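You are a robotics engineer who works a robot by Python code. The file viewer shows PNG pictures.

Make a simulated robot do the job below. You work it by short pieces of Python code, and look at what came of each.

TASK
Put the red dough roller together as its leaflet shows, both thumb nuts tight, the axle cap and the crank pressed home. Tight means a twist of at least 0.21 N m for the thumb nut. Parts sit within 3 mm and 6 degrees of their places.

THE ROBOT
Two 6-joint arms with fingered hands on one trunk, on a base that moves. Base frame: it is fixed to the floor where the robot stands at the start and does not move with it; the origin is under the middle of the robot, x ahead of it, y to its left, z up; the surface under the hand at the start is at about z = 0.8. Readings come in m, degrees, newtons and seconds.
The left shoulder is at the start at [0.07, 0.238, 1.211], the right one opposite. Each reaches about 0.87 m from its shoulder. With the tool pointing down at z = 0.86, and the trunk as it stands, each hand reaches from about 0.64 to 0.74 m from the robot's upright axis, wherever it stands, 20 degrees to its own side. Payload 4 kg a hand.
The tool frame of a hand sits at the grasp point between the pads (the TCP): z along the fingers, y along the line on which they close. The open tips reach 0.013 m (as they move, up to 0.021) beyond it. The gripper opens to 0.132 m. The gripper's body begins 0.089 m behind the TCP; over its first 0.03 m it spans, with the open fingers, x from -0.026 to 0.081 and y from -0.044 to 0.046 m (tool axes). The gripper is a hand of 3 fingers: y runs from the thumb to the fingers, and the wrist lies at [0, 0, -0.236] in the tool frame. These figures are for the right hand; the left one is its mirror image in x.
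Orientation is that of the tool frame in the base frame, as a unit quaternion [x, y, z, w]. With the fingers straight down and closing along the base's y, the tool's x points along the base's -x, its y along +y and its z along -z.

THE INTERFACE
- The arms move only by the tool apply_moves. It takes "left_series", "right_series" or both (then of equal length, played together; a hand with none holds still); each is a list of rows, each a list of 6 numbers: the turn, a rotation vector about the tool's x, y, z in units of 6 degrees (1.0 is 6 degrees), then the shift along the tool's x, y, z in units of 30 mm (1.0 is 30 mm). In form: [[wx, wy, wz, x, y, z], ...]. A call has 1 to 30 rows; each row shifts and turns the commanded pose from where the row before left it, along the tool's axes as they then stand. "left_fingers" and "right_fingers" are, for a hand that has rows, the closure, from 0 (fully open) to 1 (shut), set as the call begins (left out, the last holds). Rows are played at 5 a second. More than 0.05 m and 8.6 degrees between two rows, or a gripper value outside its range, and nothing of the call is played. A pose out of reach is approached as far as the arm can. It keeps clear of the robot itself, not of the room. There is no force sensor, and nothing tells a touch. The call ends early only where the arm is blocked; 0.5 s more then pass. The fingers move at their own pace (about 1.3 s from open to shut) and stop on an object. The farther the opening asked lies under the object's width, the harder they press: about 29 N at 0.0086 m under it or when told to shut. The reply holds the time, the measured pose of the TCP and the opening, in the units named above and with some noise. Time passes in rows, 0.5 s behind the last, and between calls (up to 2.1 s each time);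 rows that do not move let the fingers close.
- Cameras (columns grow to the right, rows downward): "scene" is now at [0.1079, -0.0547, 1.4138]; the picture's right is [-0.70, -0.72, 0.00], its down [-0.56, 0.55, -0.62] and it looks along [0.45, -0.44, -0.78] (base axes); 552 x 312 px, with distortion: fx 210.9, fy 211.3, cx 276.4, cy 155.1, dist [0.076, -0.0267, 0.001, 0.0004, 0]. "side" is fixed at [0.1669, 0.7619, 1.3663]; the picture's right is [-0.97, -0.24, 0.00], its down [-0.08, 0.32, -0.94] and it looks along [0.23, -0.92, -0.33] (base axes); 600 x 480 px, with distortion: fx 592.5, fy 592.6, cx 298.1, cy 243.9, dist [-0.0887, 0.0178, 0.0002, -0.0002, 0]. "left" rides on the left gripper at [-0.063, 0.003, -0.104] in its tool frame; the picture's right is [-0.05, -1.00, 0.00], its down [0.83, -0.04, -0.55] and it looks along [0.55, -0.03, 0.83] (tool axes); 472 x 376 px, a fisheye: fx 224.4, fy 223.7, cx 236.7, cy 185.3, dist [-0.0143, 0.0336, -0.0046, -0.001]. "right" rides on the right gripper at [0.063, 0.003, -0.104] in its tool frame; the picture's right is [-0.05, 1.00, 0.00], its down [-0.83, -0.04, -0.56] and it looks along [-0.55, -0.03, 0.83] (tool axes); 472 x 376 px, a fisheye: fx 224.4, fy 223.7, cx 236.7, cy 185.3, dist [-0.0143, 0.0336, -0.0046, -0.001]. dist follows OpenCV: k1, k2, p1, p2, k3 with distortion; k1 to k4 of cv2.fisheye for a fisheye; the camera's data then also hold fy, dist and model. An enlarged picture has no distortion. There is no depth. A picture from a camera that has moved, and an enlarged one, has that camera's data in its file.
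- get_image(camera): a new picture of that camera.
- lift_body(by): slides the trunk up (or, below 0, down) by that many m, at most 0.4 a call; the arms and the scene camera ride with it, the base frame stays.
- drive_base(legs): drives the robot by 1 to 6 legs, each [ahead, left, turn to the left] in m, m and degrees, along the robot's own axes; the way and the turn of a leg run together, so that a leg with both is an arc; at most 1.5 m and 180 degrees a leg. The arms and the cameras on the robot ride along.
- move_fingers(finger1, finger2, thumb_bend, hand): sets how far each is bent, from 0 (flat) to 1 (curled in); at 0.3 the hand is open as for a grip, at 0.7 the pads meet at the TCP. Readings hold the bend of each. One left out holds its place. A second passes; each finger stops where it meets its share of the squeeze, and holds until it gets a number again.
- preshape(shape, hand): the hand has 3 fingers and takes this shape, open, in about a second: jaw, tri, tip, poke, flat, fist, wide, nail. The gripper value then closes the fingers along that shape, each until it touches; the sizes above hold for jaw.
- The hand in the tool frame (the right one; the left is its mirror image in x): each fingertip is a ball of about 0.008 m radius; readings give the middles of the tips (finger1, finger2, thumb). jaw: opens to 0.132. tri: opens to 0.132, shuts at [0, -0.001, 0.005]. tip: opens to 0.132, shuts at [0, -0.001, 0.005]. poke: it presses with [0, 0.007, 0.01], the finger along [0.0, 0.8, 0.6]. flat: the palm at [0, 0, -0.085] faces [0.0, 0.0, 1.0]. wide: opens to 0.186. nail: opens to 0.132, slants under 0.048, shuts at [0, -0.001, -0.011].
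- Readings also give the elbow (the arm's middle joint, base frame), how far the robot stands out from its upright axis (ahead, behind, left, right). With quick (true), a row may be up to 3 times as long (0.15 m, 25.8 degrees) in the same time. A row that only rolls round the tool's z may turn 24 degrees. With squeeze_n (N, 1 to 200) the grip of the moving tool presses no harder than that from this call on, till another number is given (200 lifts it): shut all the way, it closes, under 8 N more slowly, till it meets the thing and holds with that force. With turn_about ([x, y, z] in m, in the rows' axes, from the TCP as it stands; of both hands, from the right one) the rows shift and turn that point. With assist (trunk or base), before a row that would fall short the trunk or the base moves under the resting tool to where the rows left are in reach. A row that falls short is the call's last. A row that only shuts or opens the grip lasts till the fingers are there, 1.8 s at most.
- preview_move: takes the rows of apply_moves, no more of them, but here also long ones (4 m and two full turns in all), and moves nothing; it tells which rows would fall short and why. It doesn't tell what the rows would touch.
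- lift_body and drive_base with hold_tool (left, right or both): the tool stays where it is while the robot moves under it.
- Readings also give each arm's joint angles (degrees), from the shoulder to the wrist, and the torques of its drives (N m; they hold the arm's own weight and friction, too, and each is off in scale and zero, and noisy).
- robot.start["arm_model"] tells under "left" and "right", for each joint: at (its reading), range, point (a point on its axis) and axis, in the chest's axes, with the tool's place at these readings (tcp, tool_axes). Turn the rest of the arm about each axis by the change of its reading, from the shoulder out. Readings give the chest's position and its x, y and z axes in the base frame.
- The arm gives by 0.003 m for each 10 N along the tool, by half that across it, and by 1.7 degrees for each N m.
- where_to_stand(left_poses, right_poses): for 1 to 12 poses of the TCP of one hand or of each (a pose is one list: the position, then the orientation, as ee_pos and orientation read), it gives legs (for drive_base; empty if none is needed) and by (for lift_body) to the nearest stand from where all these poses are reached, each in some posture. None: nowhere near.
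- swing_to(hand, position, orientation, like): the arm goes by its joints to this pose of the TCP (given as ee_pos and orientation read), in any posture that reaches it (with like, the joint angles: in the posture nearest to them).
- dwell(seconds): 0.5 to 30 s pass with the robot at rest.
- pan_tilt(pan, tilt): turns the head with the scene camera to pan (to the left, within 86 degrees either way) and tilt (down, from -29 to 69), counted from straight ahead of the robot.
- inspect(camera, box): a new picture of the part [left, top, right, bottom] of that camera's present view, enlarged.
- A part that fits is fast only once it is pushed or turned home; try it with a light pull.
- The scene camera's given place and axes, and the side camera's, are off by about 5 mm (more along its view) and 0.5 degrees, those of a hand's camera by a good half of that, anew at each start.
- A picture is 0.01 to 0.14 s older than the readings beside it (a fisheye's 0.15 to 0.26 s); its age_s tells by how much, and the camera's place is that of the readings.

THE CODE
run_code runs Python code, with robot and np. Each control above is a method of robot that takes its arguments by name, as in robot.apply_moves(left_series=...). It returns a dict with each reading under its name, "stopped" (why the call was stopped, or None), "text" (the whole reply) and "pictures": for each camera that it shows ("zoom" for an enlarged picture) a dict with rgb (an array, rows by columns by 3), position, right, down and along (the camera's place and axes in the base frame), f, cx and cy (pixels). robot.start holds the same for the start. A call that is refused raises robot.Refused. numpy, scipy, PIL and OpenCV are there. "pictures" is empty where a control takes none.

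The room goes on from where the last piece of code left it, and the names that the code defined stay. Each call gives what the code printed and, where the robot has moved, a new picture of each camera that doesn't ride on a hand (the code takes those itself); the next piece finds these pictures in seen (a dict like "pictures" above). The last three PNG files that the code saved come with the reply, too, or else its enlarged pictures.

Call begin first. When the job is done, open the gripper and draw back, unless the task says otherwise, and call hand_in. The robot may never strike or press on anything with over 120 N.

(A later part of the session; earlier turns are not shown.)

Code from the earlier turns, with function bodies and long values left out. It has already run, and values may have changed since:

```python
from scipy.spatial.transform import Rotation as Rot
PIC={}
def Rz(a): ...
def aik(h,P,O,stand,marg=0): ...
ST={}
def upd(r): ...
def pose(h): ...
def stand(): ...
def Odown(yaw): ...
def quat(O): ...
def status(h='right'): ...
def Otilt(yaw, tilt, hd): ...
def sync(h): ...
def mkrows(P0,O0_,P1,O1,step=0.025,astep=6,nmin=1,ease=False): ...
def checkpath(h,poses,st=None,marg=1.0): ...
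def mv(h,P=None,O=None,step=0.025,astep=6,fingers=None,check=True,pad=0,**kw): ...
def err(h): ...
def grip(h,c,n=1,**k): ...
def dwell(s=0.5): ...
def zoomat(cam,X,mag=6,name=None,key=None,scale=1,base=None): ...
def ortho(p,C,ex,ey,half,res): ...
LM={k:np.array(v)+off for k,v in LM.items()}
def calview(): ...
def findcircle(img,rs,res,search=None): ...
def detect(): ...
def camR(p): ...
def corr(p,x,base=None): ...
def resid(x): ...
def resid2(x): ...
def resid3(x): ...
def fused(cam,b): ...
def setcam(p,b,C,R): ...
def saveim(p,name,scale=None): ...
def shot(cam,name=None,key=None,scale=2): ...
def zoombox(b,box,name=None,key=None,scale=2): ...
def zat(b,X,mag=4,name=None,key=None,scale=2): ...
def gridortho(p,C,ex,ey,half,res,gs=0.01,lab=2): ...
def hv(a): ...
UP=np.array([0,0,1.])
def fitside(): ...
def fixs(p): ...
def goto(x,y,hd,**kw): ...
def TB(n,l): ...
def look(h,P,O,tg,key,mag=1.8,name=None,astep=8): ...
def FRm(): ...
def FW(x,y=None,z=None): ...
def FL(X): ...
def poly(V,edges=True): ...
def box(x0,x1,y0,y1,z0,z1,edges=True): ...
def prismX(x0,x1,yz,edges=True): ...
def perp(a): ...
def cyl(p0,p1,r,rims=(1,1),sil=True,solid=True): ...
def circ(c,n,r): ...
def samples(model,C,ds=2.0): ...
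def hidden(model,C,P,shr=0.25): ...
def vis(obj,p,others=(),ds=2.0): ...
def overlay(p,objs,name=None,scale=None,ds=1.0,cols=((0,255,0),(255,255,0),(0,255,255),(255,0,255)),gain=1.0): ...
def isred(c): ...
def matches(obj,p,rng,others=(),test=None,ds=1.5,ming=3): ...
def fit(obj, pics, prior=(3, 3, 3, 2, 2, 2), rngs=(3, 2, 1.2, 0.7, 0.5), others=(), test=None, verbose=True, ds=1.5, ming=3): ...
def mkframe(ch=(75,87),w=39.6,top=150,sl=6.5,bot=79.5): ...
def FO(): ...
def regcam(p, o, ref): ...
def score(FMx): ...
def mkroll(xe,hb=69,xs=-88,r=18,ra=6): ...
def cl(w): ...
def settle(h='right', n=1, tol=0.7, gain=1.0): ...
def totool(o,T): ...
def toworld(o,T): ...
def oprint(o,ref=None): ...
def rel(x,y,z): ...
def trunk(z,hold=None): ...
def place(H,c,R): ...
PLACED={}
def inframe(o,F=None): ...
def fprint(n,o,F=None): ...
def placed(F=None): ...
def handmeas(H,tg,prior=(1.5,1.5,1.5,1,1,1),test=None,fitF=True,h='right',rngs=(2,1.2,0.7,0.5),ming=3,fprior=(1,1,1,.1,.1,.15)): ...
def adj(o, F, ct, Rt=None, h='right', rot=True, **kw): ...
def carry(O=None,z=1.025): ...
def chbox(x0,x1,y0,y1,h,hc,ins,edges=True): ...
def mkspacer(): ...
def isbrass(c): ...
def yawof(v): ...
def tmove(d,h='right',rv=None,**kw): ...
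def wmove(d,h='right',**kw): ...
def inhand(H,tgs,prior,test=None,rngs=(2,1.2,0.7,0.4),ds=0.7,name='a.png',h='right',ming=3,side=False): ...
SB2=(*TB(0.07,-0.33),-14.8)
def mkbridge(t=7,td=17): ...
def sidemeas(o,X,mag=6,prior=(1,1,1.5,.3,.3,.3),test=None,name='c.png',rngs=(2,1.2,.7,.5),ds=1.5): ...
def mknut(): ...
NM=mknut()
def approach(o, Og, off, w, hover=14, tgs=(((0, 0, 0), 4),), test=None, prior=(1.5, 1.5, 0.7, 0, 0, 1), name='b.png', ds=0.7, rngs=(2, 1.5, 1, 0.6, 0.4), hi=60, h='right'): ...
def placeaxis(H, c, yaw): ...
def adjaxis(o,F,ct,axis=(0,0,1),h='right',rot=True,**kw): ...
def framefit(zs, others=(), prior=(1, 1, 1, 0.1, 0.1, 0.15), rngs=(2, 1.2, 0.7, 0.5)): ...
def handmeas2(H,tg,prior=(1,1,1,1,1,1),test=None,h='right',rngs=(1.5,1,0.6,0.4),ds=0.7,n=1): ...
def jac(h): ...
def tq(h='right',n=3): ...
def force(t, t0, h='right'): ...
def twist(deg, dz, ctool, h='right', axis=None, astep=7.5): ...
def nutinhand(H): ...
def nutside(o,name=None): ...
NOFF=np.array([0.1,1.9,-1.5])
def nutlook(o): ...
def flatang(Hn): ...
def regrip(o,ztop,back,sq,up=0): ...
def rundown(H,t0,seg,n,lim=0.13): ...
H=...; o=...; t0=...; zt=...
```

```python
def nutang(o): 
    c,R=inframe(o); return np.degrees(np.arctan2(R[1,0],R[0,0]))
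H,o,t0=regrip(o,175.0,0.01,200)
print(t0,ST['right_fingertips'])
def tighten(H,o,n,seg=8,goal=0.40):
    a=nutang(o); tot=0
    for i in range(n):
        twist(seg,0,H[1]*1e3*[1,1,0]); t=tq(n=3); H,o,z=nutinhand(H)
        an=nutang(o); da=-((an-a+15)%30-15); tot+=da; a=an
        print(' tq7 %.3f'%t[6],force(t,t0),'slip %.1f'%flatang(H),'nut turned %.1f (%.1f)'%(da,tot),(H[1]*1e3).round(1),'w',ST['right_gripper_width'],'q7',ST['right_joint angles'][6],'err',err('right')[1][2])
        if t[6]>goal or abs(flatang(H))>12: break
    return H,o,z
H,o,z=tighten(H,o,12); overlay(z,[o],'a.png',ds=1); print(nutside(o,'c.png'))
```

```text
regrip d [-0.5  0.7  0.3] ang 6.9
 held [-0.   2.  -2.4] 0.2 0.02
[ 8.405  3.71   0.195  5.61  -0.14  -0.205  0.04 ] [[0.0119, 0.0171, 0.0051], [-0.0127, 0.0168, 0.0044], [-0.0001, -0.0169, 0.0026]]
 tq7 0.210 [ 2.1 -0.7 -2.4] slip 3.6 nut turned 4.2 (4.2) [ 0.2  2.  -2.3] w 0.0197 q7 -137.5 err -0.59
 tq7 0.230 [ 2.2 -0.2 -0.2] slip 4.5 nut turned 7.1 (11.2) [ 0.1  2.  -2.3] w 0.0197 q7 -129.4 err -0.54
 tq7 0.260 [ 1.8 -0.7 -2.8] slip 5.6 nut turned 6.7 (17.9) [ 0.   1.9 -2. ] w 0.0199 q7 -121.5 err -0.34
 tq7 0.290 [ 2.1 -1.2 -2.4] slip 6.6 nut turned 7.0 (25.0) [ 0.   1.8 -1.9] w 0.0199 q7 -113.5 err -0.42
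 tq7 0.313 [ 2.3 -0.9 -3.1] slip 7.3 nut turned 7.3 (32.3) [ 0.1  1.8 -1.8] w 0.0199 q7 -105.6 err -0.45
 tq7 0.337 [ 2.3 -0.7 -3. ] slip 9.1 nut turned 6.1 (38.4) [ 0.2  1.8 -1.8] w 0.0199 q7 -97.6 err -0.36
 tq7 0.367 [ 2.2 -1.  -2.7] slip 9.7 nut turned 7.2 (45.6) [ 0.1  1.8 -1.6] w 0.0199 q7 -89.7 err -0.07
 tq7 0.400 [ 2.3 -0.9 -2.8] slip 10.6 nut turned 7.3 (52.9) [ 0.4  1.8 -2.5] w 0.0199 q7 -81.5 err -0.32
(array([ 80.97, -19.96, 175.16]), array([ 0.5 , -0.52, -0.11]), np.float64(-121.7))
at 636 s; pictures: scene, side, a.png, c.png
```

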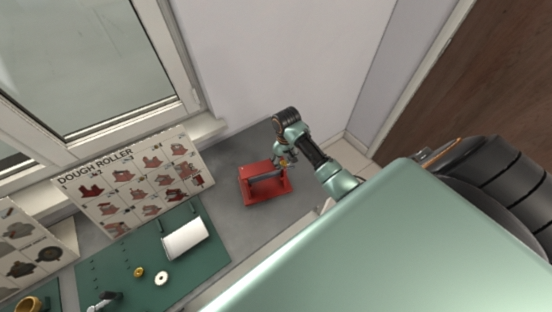

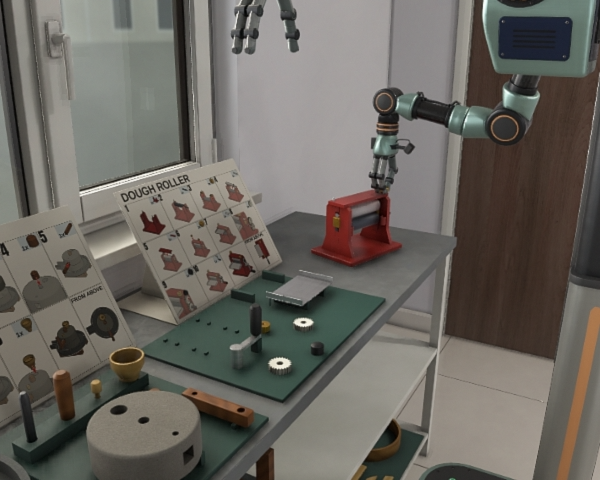

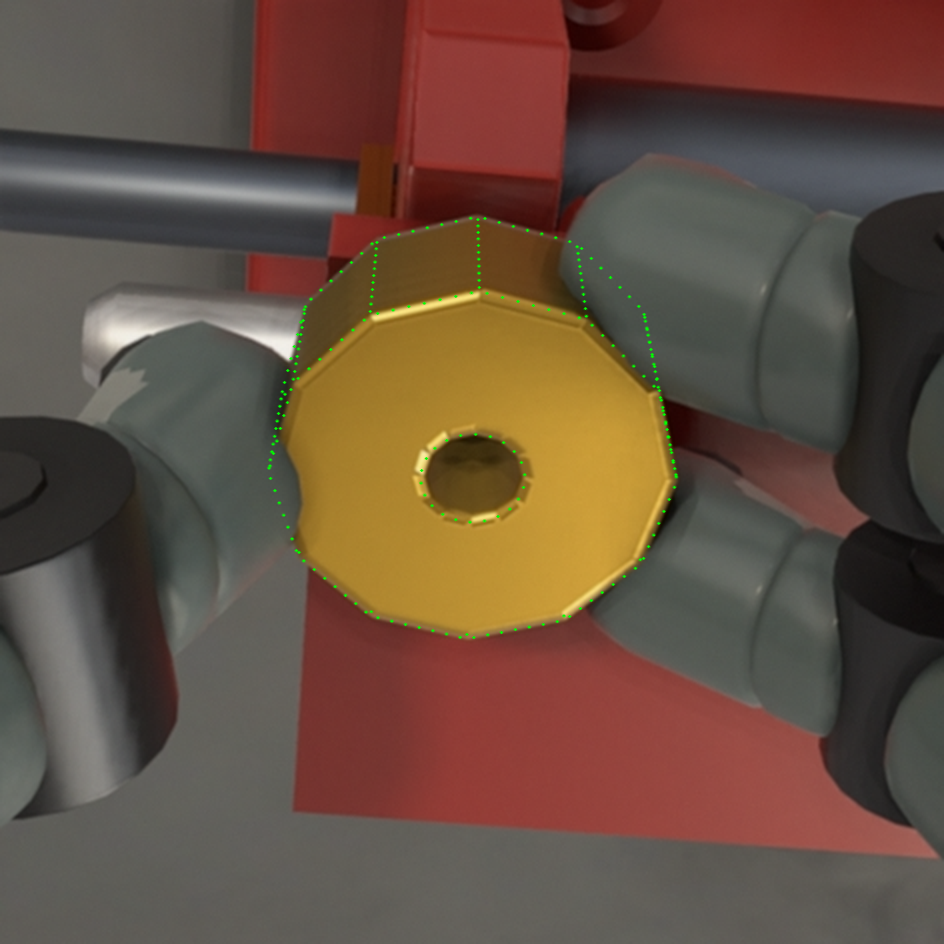

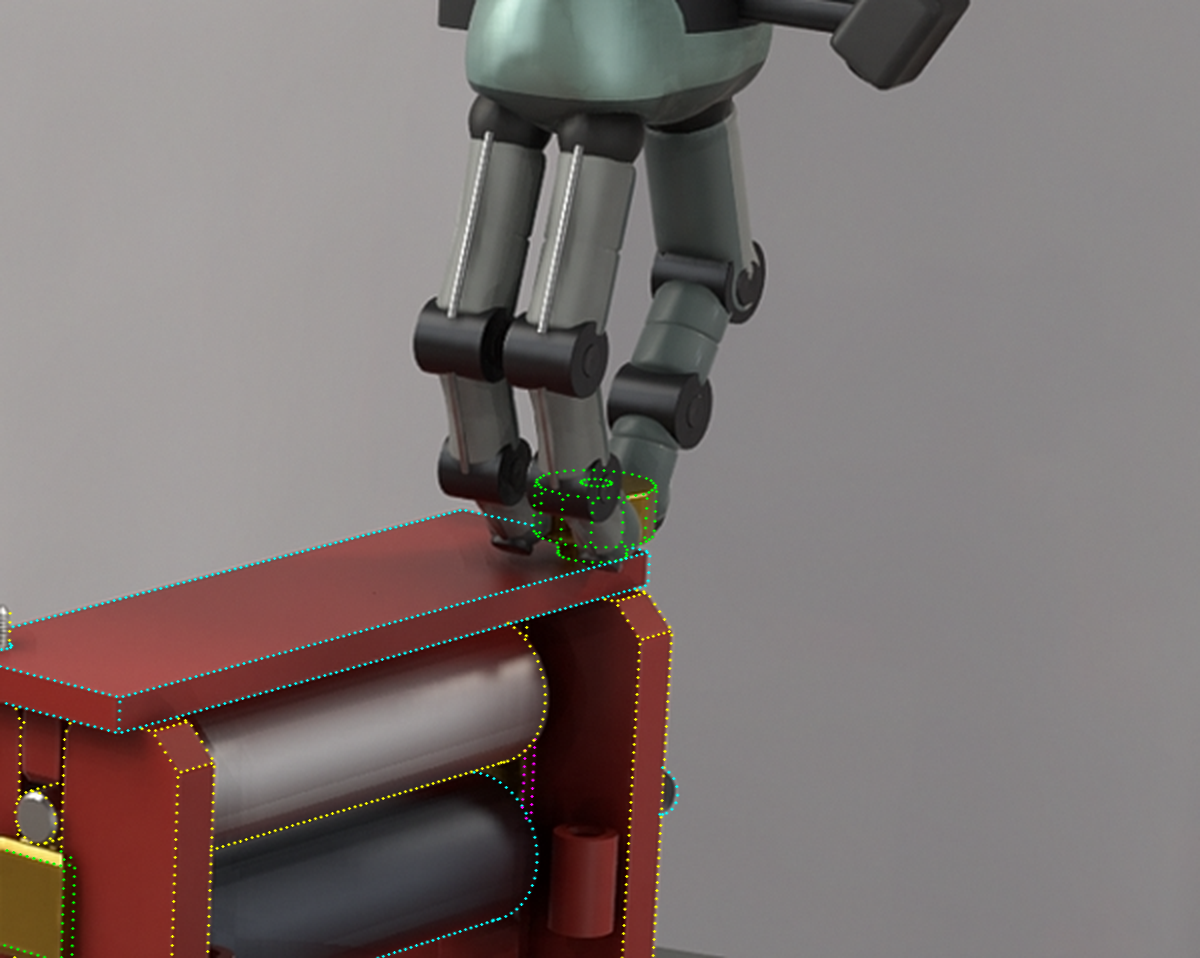

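```python
twist(-5,0,H[1]*1e3*[1,1,0])
grip('right',cl(0.05),2); print(tq(n=2))
o,Hn,z=nutlook(o); NUTA={'far':nutang(o)}; print(NUTA)
wmove([0,0,45],step=0.012)
PLACED['nutf']=(NM,np.array([81,-20,175.]),Rz(np.radians(NUTA['far'])))
carry(Otilt(40,4,-15),z=1.025)
goto(*TB(0.06,0.13),-14.8)
n1=LM['n1']
look('right',n1+UP*0.10,Odown(15),[(n1,5)],'n1a')
best=None
for a in range(0,30,6):
    o=fit((NM,n1,Rz(np.radians(a))),[PIC['n1a']],prior=(1,1,.3,0,0,4),test=isbrass,ds=0.7,rngs=(1.5,1,.6,.4),verbose=False)
    P_,m_,n_,pm=matches(o,PIC['n1a'],0.3,test=isbrass,ds=0.7)
    if best is None or len(P_)>best[0]: best=(len(P_),o)
o=best[1]; oprint(o); overlay(PIC['n1a'],[o],'a.png',ds=0.8); print(yawof(o[2][:,0]))
```

```text
[ 8.33   3.5    0.305  5.61  -0.11  -0.21   0.03 ]
{'far': np.float64(-159.9497044143341)}
stand (0.0936, 0.1159, -14.9, 1.4825)
c [ 491.27 -250.23  825.3 ] X [0.9495 0.3139 0.    ] Y [-0.3139  0.9495  0.    ] Z [ 0. -0.  1.]
18.291467690060195
at 650 s; pictures: scene, side, a.png
```

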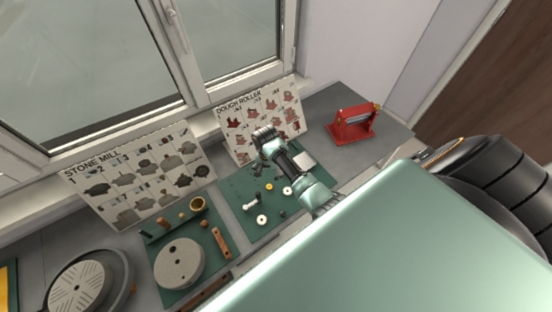

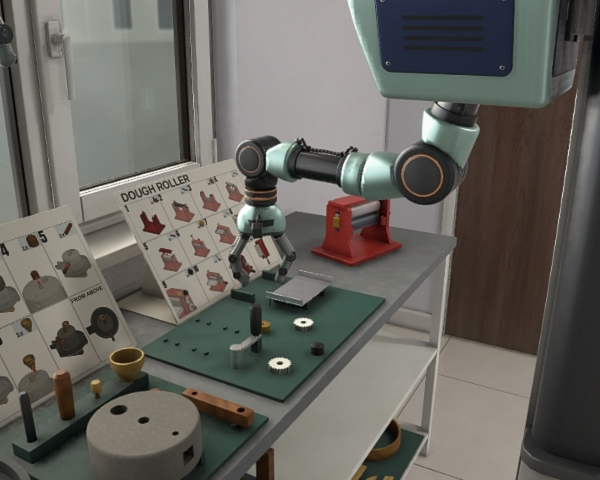

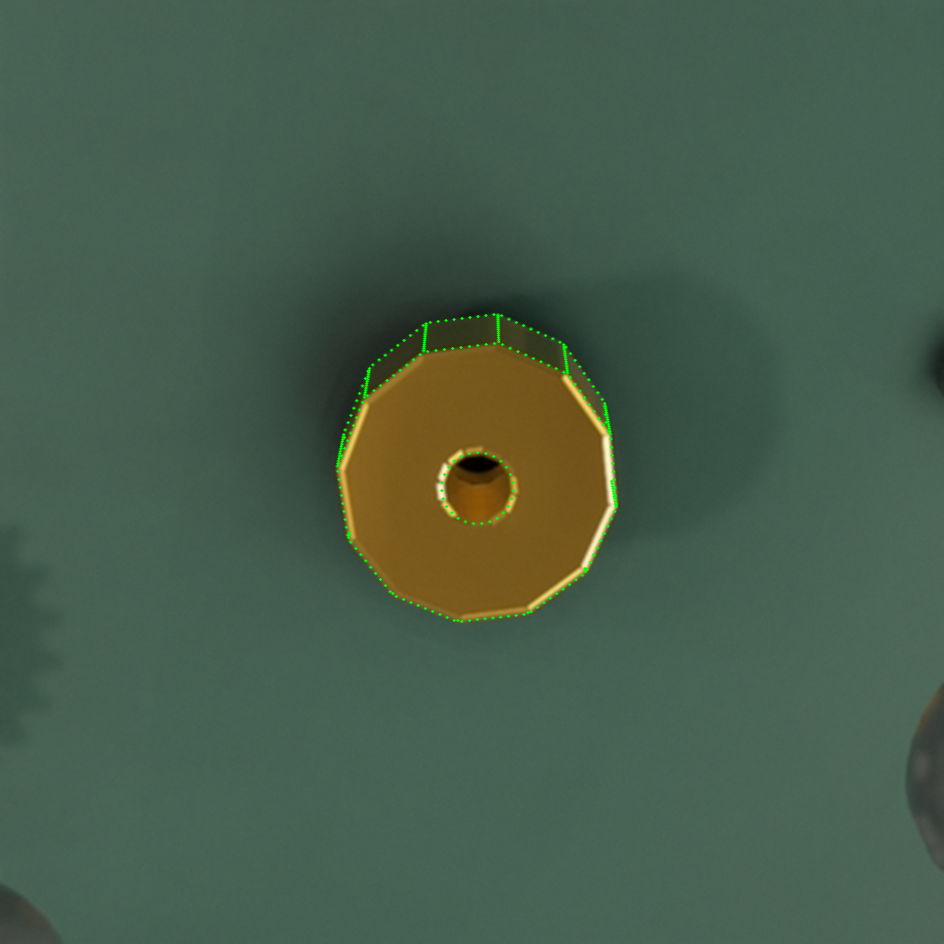

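```python
H=approach(o,Odown(yawof(o[2][:,0])),(0,1.7,-0.3),0.042,test=isbrass,name=None)
grip('right',1.0,2,squeeze_n=16); dwell(0.5); print(ST['right_gripper_width'],ST['right_fingertips'])
wmove([0,0,30],step=0.008)
H,o,zs,b=inhand(H,[((0,0,0),4)],(2,2,2,2,2,4),isbrass,name=None)
wmove([0,0,60],step=0.015)
carry(Otilt(100,4,-15),z=1.025)
goto(*SB2)
P,O=placeaxis(H,FW(-81,20,215),145); print(aik('right',P,O,stand())); mv('right',P,O,astep=8)
P,O=placeaxis(H,FW(-81,20,192),145); mv('right',P,O,step=0.008)
tg=[(FW(-81,20,188),4),(FW(-81,0,150),2.2),(FW(-20,0,150),2.0)]
H,o,F,zs,b=handmeas2(H,tg,prior=(1,1,.5,1,1,1),test=isbrass); oprint(H)
overlay(zs[1],[o,F]+placed(F),'a.png',ds=1.5,gain=1.2)
os_,Fs=sidemeas(o,FW(-50,0,165),6,test=isbrass,ds=0.7)
```

```text
fit d [-0.43 -0.72  0.78  0.    0.    0.42] n [222] med 0.072
c [ 0.79  1.1  14.51] X [ 0.0064  1.     -0.0039] Y [ 1.     -0.0064  0.0001] Z [ 0.     -0.0039 -1.    ]
0.0198 [[0.0122, 0.0172, 0.0046], [-0.0119, 0.019, 0.0049], [-0.0009, -0.0163, 0.0031]]
fit d [ 1.35 -1.3  -0.66  0.01  0.29  1.48] n [189] med 0.057
c [-1.3   3.06  0.36] X [0.0322 0.9995 0.0012] Y [ 0.9995 -0.0322 -0.    ] Z [ 0.      0.0012 -1.    ]
stand (-0.0133, -0.3358, -14.5, 1.4826)
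[array([  24.9157,    4.0522,    0.    ,   78.7045,    3.8046, -103.7121, -160.3106])]
fit d [-0.39 -0.2  -0.4  -0.38 -0.5   0.69] n [208] med 0.101
fit d [-0.35  0.3   0.19  0.12  0.03 -0.05] n [83, 206, 279] med 0.057
part in frame [-81.04  20.14 191.04] X [-0.014  -0.9999  0.0086] Z [0.0105 0.0084 0.9999]
tool-cmd [-0.08 -0.28 -0.29]
c [-1.5   2.68  0.75] X [ 0.0444  0.999  -0.0075] Y [ 0.999  -0.0443  0.0066] Z [ 0.0062 -0.0077 -1.    ]
fit d [ 0.69 -0.48 -0.07 -0.07  0.04 -0.06] n [371] med 0.141
fit d [ 0.93  0.74 -0.74  0.06  0.11 -0.04] n [85] med 0.334
side in frame [-81.38  19.33 190.62] X [-0.0146 -0.9999  0.0033] Z [0.0094 0.0032 1.    ]
at 670 s; pictures: scene, side, a.png, c.png
```

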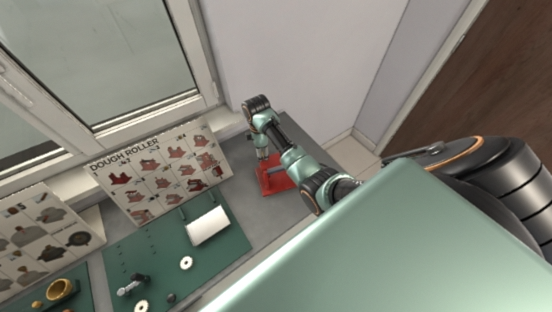

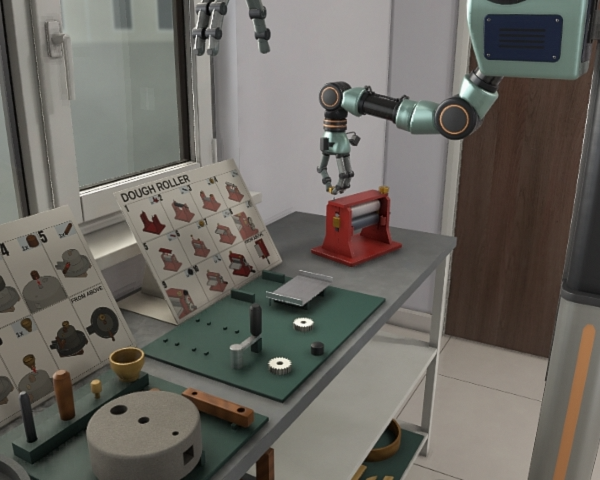

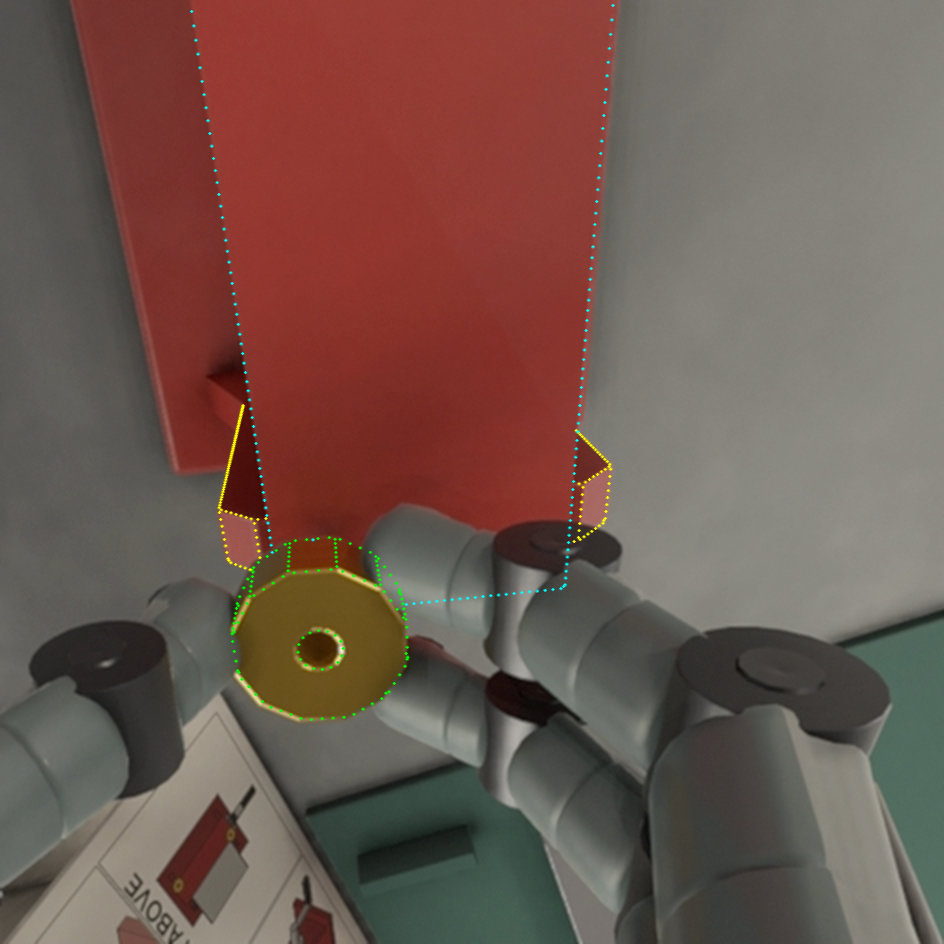

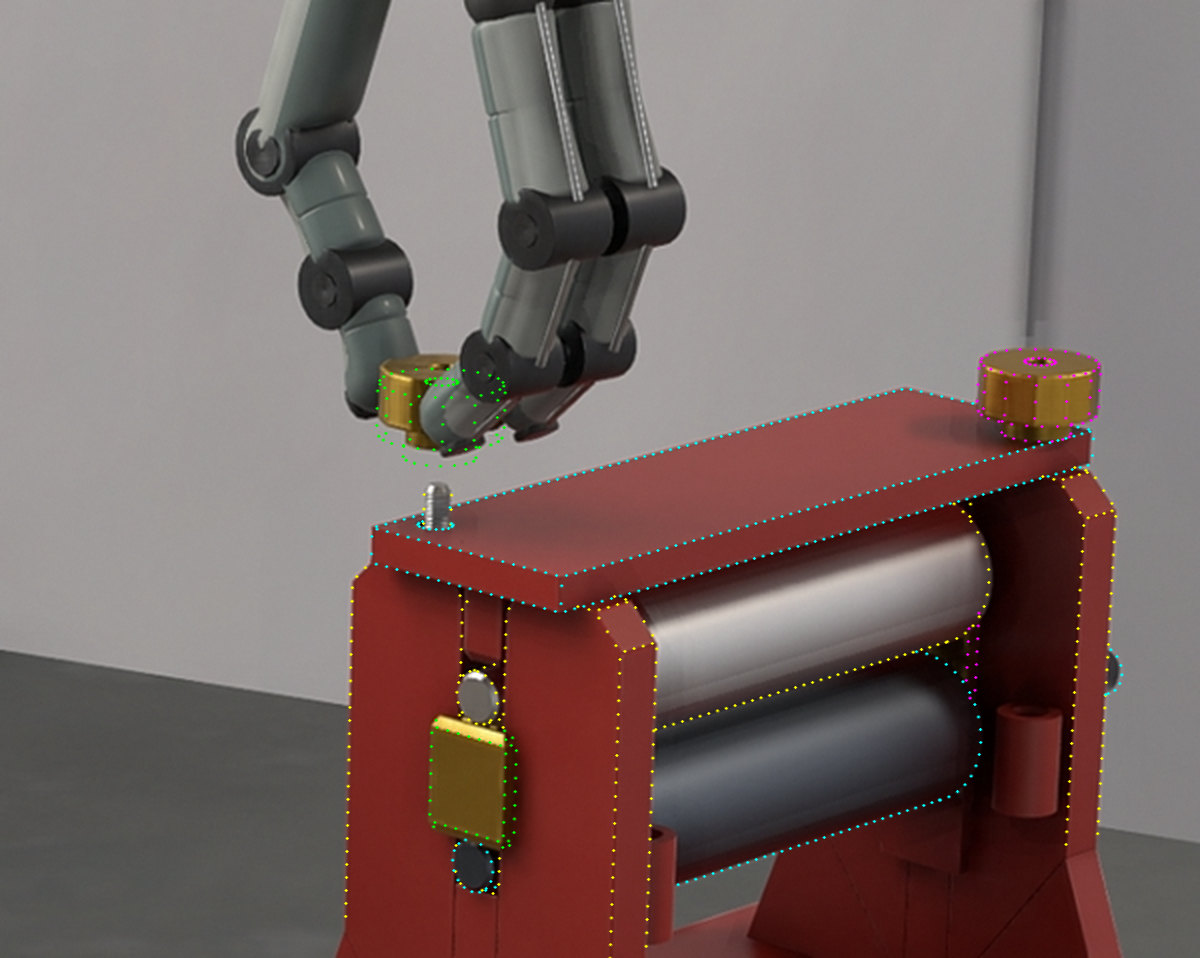

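```python
H=(NM,np.array([0.0003,0.0022,-0.0025]),np.array([[0.02,1,0],[1,-0.02,0],[0,0,-1.]]))
H=(H[0],H[1],Rot.from_matrix(H[2]).as_matrix())
H,o,F,zs,b=handmeas2(H,tg,prior=(.5,.7,.5,.7,.7,2),test=isbrass); oprint(H)
overlay(zs[0],[o,F]+placed(F),'a.png',ds=0.8,gain=1.2)
os_,Fs=sidemeas(o,FW(-50,0,165),6,test=isbrass,ds=0.7)
```

```text
fit d [ 0.16 -0.45 -0.81 -0.1  -0.57 -0.36] n [188] med 0.057
fit d [-0.3   0.34  0.3   0.11  0.03 -0.06] n [83, 203, 283] med 0.055
part in frame [-79.81  20.25 193.28] X [-0.0444 -0.9989  0.0113] Z [0.0062 0.0111 0.9999]
tool-cmd [-0.19 -0.31 -0.38]
c [-0.15  2.37 -1.69] X [ 0.0137  0.9999 -0.01  ] Y [ 0.9999 -0.0137  0.0017] Z [ 0.0016 -0.01   -0.9999]
fit d [ 0.48 -0.66 -0.01 -0.08  0.05 -0.03] n [371] med 0.136
fit d [ 0.55  0.48 -0.12 -0.   -0.01  0.06] n [141] med 0.121
side in frame [-80.19  20.08 193.52] X [-0.0439 -0.999   0.0082] Z [0.0059 0.0079 1.    ]
at 671 s; pictures: scene, side, a.png, c.png
```

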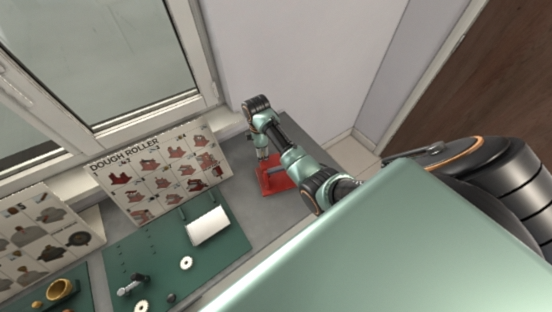

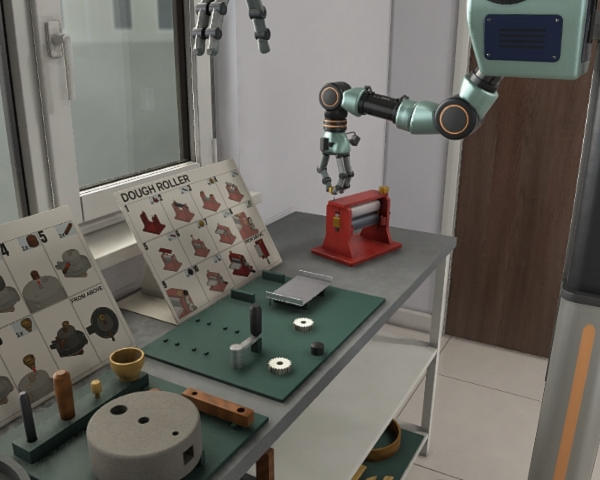

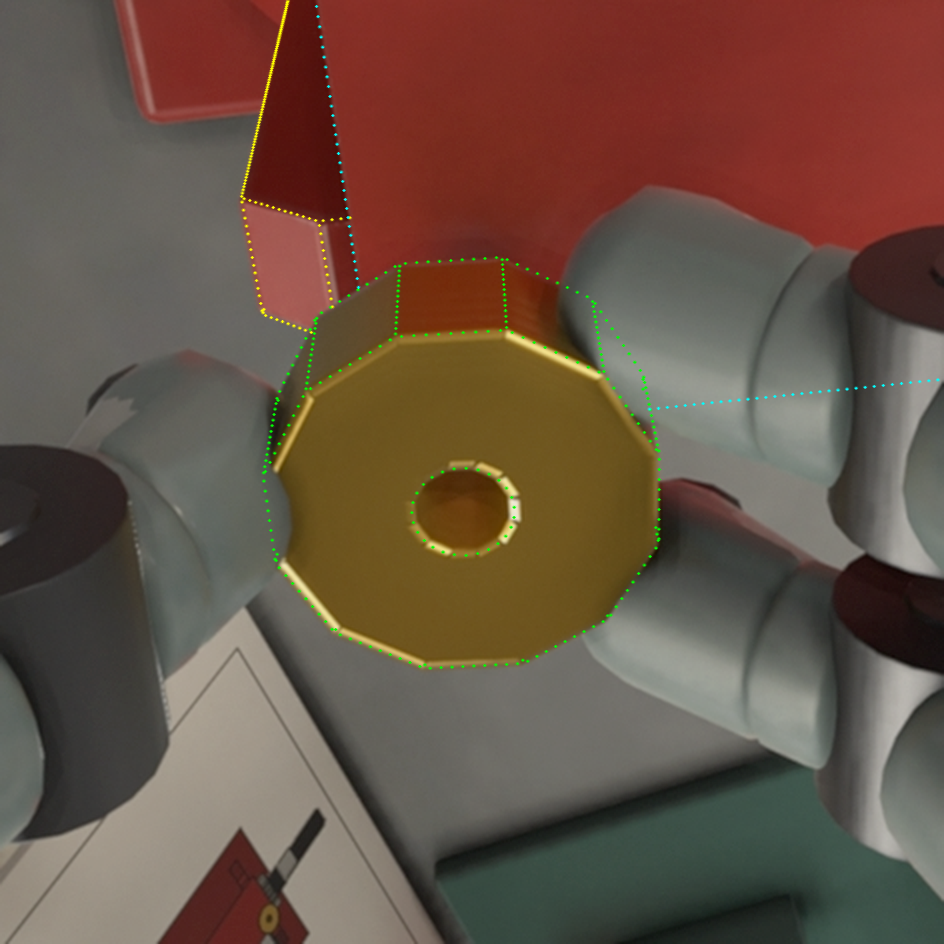

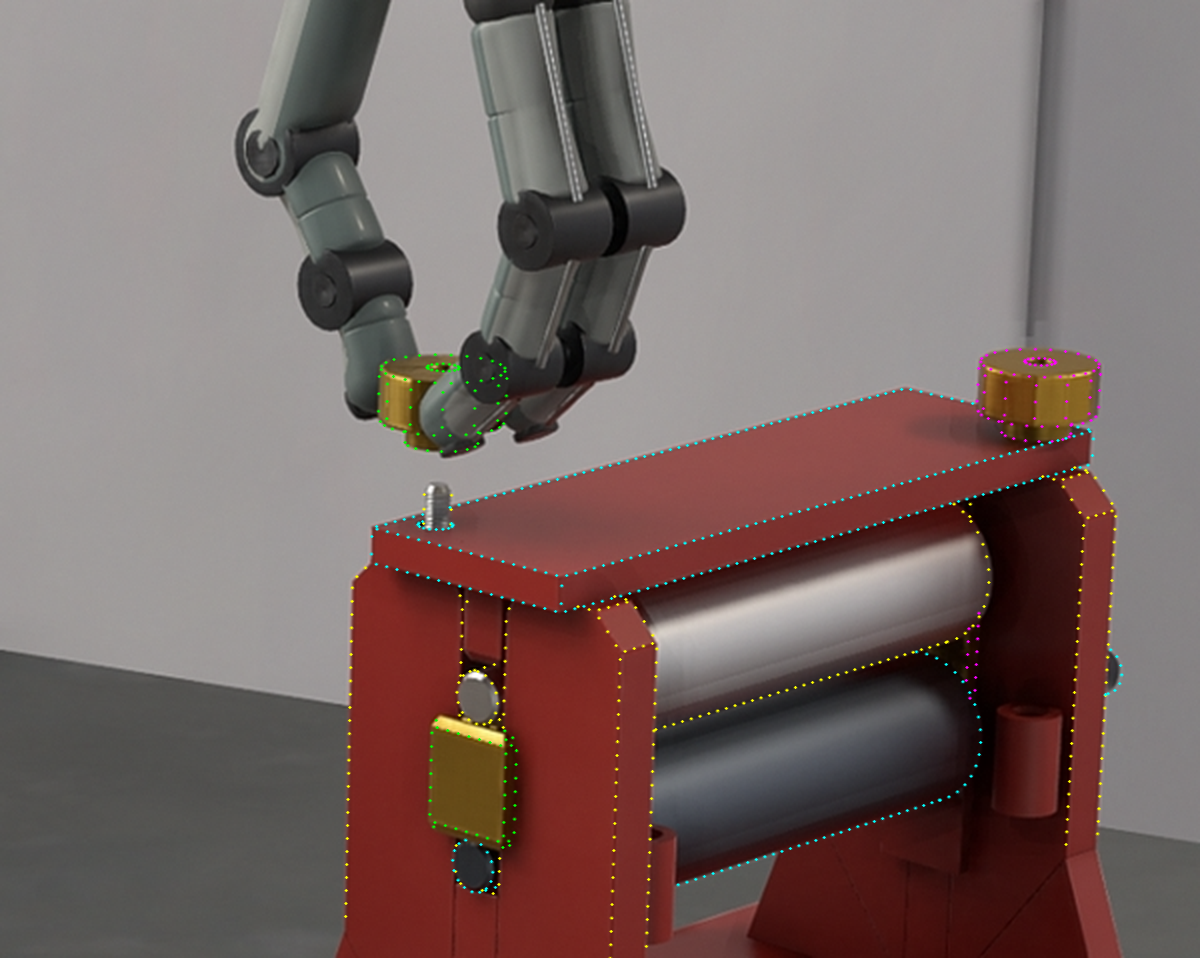

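```python
adjaxis(o,F,(-81+0.2,20.1,187))
H,o,F,zs,b=handmeas2(H,tg,prior=(.3,.4,.3,.5,.5,1),test=isbrass); os_,Fs=sidemeas(o,FW(-50,0,165),6,test=isbrass,ds=0.7,name=None)
c=0.5*(inframe(o,F)[0]+inframe(os_,Fs)[0]); print(c)
wmove(list(FRm()@(np.array([-81,20,185.5])-c))); t0=tq()
for dz in(2.5,2,1.5,1.2):
    wmove([0,0,-dz],step=0.001); t=tq(n=2); f=force(t,t0); Hn,o,z=nutinhand(H); print(f,(Hn[1]*1e3).round(1),nutside(o,'c.png')[0])
    if np.hypot(*f[:2])>2: wmove(list(FRm()@np.r_[f[:2]*0.15,0]))
```

```text
fit d [-0.01 -0.12 -0.33 -0.07 -0.14  0.21] n [192] med 0.057
fit d [ 0.06 -0.89  0.82  0.06 -0.04 -0.14] n [76, 209, 277] med 0.032
part in frame [-81.59  20.61 187.05] X [-0.0402 -0.9992  0.0028] Z [-0.0054  0.0031  1.    ]
tool-cmd [-0.68 -0.76  0.4 ]
fit d [ 0.52 -0.62 -0.03 -0.07  0.04 -0.04] n [370] med 0.134
fit d [-0.01  0.01  0.07 -0.03 -0.06 -0.04] n [152] med 0.111
side in frame [-82.28  20.04 187.9 ] X [-0.0424 -0.9991  0.0014] Z [-0.0064  0.0017  1.    ]
[-81.9323  20.3252 187.477 ]
[-0.5 -0.9 -0.3] [-0.8  2.7 -0.3] [-81.02  20.03 182.47]
[-0.6 -1.1 -0.4] [-0.8  2.8 -0.2] [-81.07  20.08 180.3 ]
[-2.2 -0.9  0. ] [-0.8  2.8 -0.8] [-81.01  20.01 179.13]
[-1.8 -1.2  2.2] [-0.6  2.9 -1.4] [-81.02  20.02 179.17]
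at 682 s; pictures: scene, side, c.png
```

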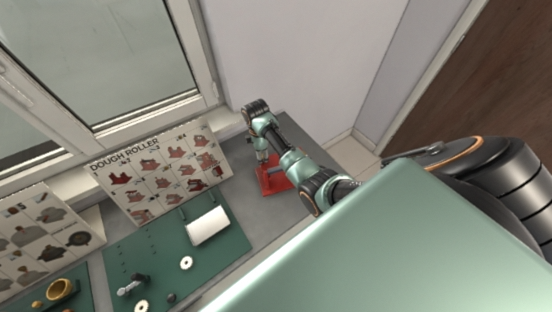

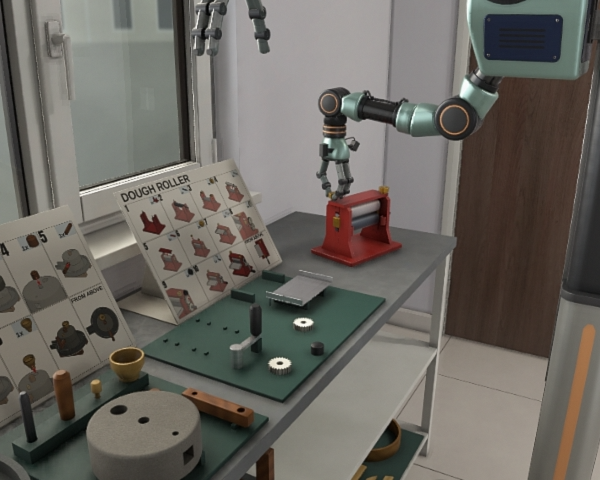

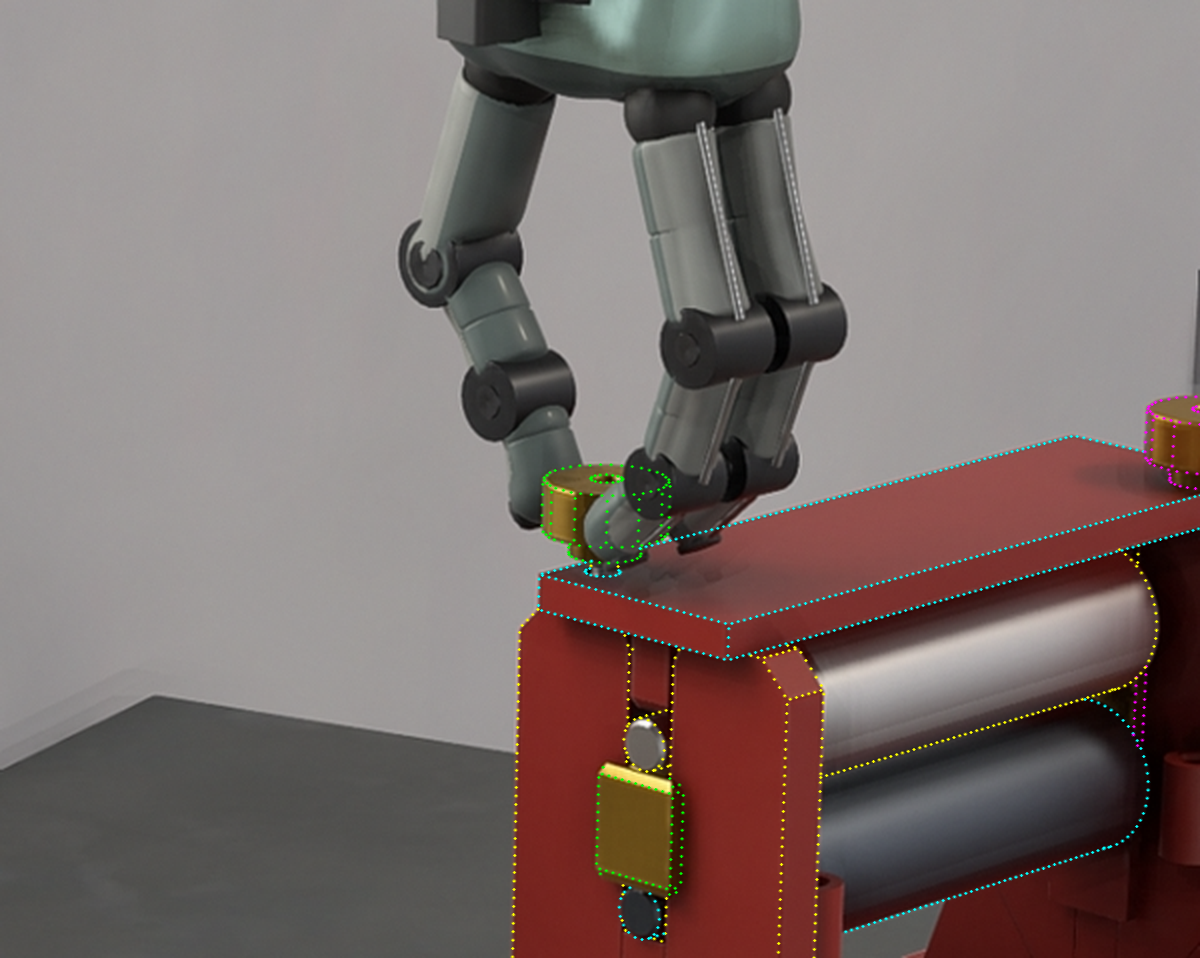

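```python
H=(NM,np.array([-0.0001,0.0023,-0.002]),Hn[2])
H,o,done=rundown(H,t0,62,5,lim=0.15); ns=nutside(o,'c.png'); zt=ns[0][2]; print(ns)
assert zt<178.8 and not done
NOFF=np.array([0.1,1.9,-1.2])
for k in range(3):
    H,o,t0=regrip(o,zt,300,13)
    H,o,done=rundown(H,t0,60,5); ns=nutside(o,'c.png'); zt=ns[0][2]; print(ns)
    if done: break
```

```text
tq7 -0.01 (0.02) [0.9 0.5 2.5] slip 2.4 [-0.8  2.5 -1.5] q7 -98.6
 tq7 0.03 (0.06) [-1.2 -3.1  0.2] slip 0.2 [ 0.1  2.7 -2.3] q7 -36.3
 tq7 0.02 (0.05) [-2.5 -0.8  0.2] slip 0.5 [ 0.1  2.5 -2.2] q7 25.9
 tq7 0.00 (0.03) [-2.9 -0.   0.1] slip -3.1 [-0.1  2.3 -1.7] q7 87.8
 tq7 -0.03 (0.00) [-0.9 -0.1  0.8] slip 0.8 [-0.1  2.6 -2.1] q7 149.8
(array([-80.93,  19.92, 178.28]), array([ 0.62, -0.33, -0.07]), np.float64(-121.68))
regrip d [-0.1  0.3  0.2] ang 1.8
 held [ 0.2  2.3 -1.4] 1.8 0.0185
 tq7 -0.03 (-0.01) [-0.   0.9 -0.6] slip 0.8 [-0.1  2.6 -1. ] q7 -90.4
 tq7 -0.01 (0.00) [ 0.   0.4 -1. ] slip 0.5 [ 0.5  2.5 -2.2] q7 -30.4
 tq7 -0.00 (0.01) [-0.2  0.9 -0.9] slip 0.8 [ 0.5  2.3 -2. ] q7 29.8
 tq7 -0.01 (0.00) [ 0.1 -0.1 -2.8] slip 0.1 [ 0.3  2.2 -1.2] q7 90.0
 tq7 0.01 (0.02) [ 0.9  0.9 -0.4] slip 0.8 [ 0.6  2.2 -1.8] q7 149.8
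(array([-80.96,  19.96, 177.49]), array([ 0.47, -0.58, -0.05]), np.float64(-121.8))
regrip d [-0.6 -0.1  0.6] ang 3.1
 held [ 0.4  2.5 -2. ] 0.4 0.0195
 tq7 0.00 (0.05) [ 0.8  2.7 -5.3] slip 0.8 [ 0.2  2.3 -1. ] q7 -93.4
 tq7 0.01 (0.06) [ 1.9  0.  -5.7] slip 0.6 [ 0.6  2.3 -1.9] q7 -33.5
 tq7 -0.04 (0.01) [ 0.   0.4 -3.3] slip 0.9 [ 0.7  2.5 -1.8] q7 26.5
 tq7 -0.04 (0.01) [-0.3  0.5 -5.7] slip 0.3 [ 0.7  2.5 -1. ] q7 86.8
 tq7 -0.04 (0.01) [ 0.4  0.9 -5.7] slip 2.9 [ 0.9  2.7 -1.4] q7 147.0
(array([-81.  ,  20.  , 176.61]), array([ 0.47, -0.58, -0.02]), np.float64(-121.85))
regrip d [ 0.8 -0.3  1.1] ang 1.7
 held [ 0.   1.5 -1.4] 1.7 0.0195
 tq7 0.03 (0.06) [-2.  -2.3 -1.2] slip 0.9 [-0.1  1.6 -0.6] q7 -92.9
 tq7 0.03 (0.06) [-2.2 -2.  -1.3] slip 0.6 [ 0.6  1.3 -1.8] q7 -33.0
 tq7 -0.02 (0.01) [-0.6 -2.  -1. ] slip 0.6 [ 0.3  0.8 -1.8] q7 26.7
 tq7 0.01 (0.04) [-0.2 -1.6 -2.8] slip 0.1 [ 0.   0.9 -0.9] q7 86.8
 tq7 0.01 (0.04) [-0.5 -3.  -3.6] slip 3.1 [-0.1  1.3 -1.2] q7 147.0
(array([-80.97,  19.96, 175.81]), array([ 0.71, -0.42, -0.18]), np.float64(-121.71))
at 775 s; pictures: scene, side, c.png
```

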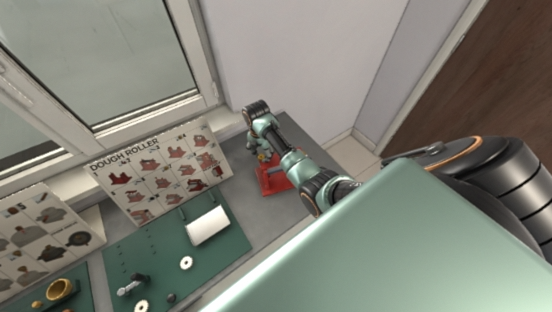

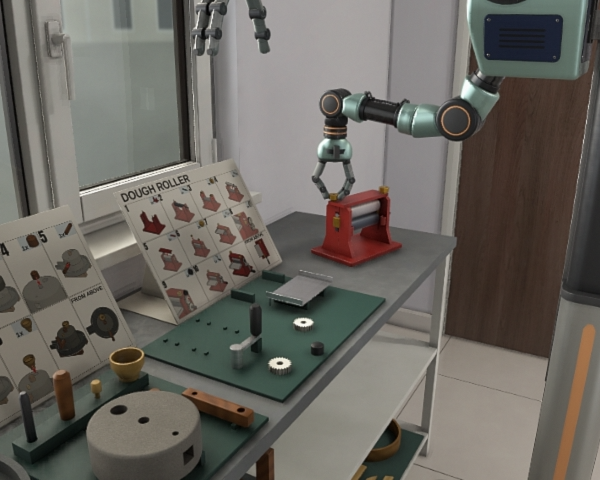

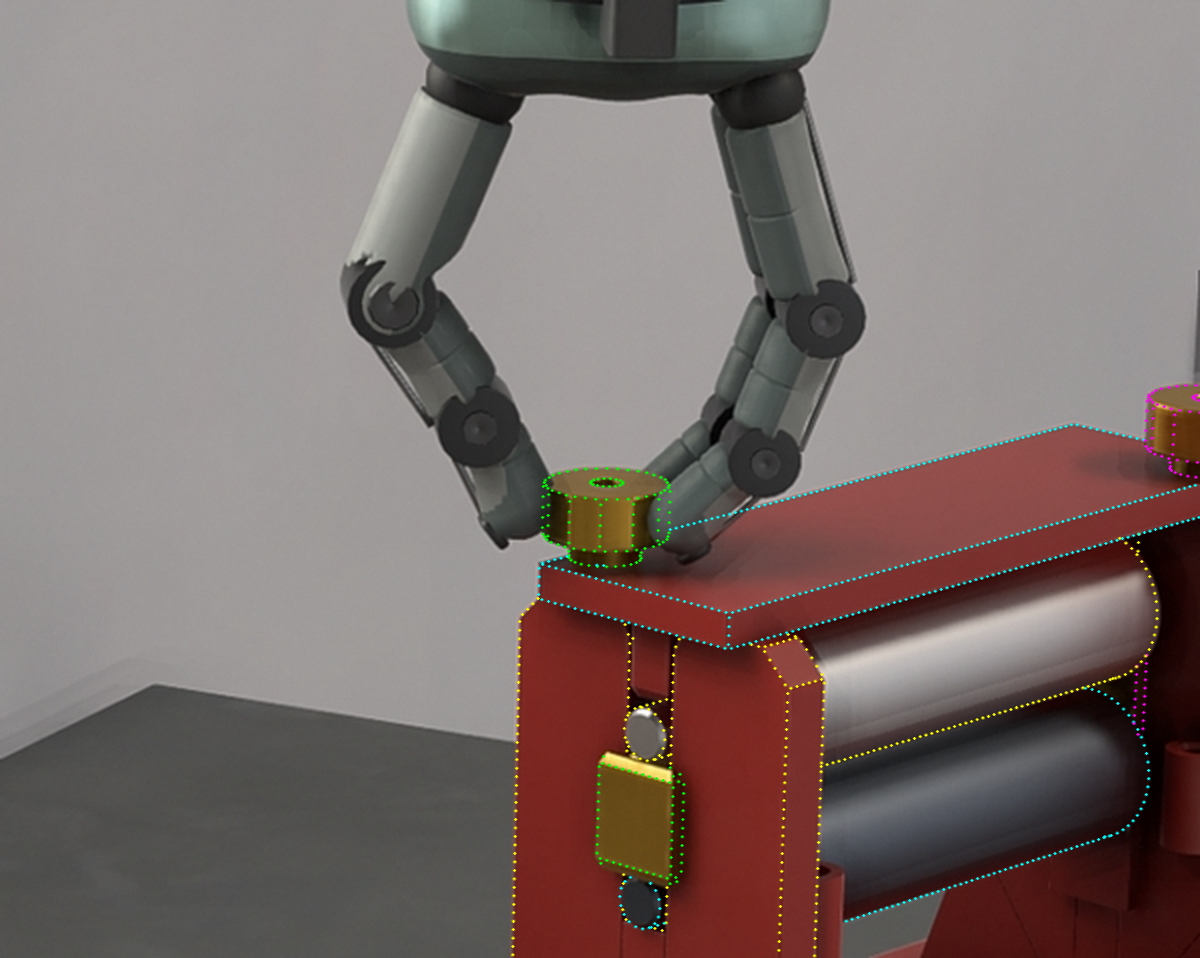

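```python
H,o,t0=regrip(o,zt,300,14)
H,o,done=rundown(H,t0,30,10,lim=0.10); ns=nutside(o,'c.png'); print(ns)
back=min(240,30*int((ST['right_joint angles'][6]+120)/30))
H,o,t0=regrip(o,175.0,max(back,0.01),200); print(t0)
H,o,z=tighten(H,o,22); overlay(z,[o],'a.png',ds=1); print(nutside(o,'c.png'))
```

```text
regrip d [-0.4 -0.3  1. ] ang 3.2
 held [-0.2  1.8 -1. ] 0.3 0.0195
 tq7 -0.00 (0.01) [ 0.2 -2.5 -0.2] slip 0.5 [-0.2  1.9 -0.8] q7 -126.3
 tq7 0.04 (0.06) [-0.  -2.8 -0.8] slip 0.6 [-0.1  1.9 -0.4] q7 -96.2
 tq7 0.04 (0.06) [ 0. -3. -1.] slip 0.2 [ 0.2  1.7 -1.1] q7 -66.4
 tq7 0.03 (0.04) [-0.7 -2.9 -0.9] slip 0.5 [ 0.4  1.7 -1.5] q7 -36.4
 tq7 0.06 (0.07) [-0.7 -2.7 -1.1] slip 0.5 [ 0.3  1.4 -1.4] q7 -6.2
 tq7 0.04 (0.05) [-2.1 -1.5 -1. ] slip 0.7 [ 0.3  1.5 -1.3] q7 24.0
 tq7 0.04 (0.06) [-2.2 -1.2 -1. ] slip 1.0 [-0.3  1.5 -0.5] q7 53.9
 tq7 0.06 (0.07) [-2.3 -0.9 -1.2] slip 0.9 [-0.2  1.4 -0.5] q7 84.1
 tq7 0.07 (0.09) [-2.  -1.4 -3.2] slip 1.7 [-0.1  1.4 -0.9] q7 113.7
 tq7 0.14 (0.15) [-1.9  1.7 -3.5] slip 5.8 [ 0.1  1.4 -1. ] q7 143.5
(array([-81.04,  20.04, 175.06]), array([ 0.54, -0.51, -0.19]), np.float64(-121.77))
regrip d [-0.6  1.   1.8] ang 5.7
 held [ 0.4  1.8 -1.1] -0.3 0.0191
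[11.46   0.44   0.3    5.86  -0.135 -0.2    0.04 ]
 tq7 0.183 [-0.1 -0.9 -0.6] slip 2.8 nut turned 4.7 (4.7) [ 0.1  1.7 -0.4] w 0.0189 q7 -94.3 err -0.16
 tq7 0.190 [0.1 0.6 0.2] slip 3.2 nut turned 7.5 (12.3) [-0.3  1.7  0.1] w 0.0189 q7 -86.4 err -0.14
 tq7 0.210 [ 0.3  0.9 -0.1] slip 3.7 nut turned 7.6 (19.9) [-0.5  1.7  0.5] w 0.0189 q7 -78.3 err -0.21
 tq7 0.233 [-0.6 -1.8 -0.6] slip 4.5 nut turned 7.1 (26.9) [-0.1  1.7  0.3] w 0.0189 q7 -70.4 err -0.19
 tq7 0.250 [0.3 0.5 1.7] slip 4.9 nut turned 7.4 (34.3) [-0.   1.6 -0.5] w 0.0189 q7 -62.7 err 0.16
 tq7 0.303 [0.5 0.8 2.6] slip 5.5 nut turned 7.4 (41.7) [ 0.2  1.7 -1.2] w 0.0189 q7 -54.7 err 0.15
 tq7 0.327 [0.4 1.3 2.6] slip 6.7 nut turned 6.7 (48.4) [ 0.4  1.7 -1.5] w 0.0189 q7 -46.7 err 0.15
 tq7 0.337 [-0.4 -1.5 -0.5] slip 7.9 nut turned 7.0 (55.4) [ 0.6  1.6 -1.4] w 0.019 q7 -38.5 err -0.03
 tq7 0.380 [ 0.2  0.5 -0.3] slip 9.1 nut turned 6.6 (61.9) [ 0.5  1.7 -1.5] w 0.019 q7 -30.9 err 0.34
 tq7 0.400 [ 0.2  1.  -0.2] slip 10.1 nut turned 7.1 (69.0) [ 0.4  1.7 -1.4] w 0.019 q7 -22.6 err 0.27
(array([-81.04,  20.04, 175.  ]), array([ 0.49, -0.66, -0.14]), np.float64(-121.81))
at 842 s; pictures: scene, side, a.png, c.png
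```

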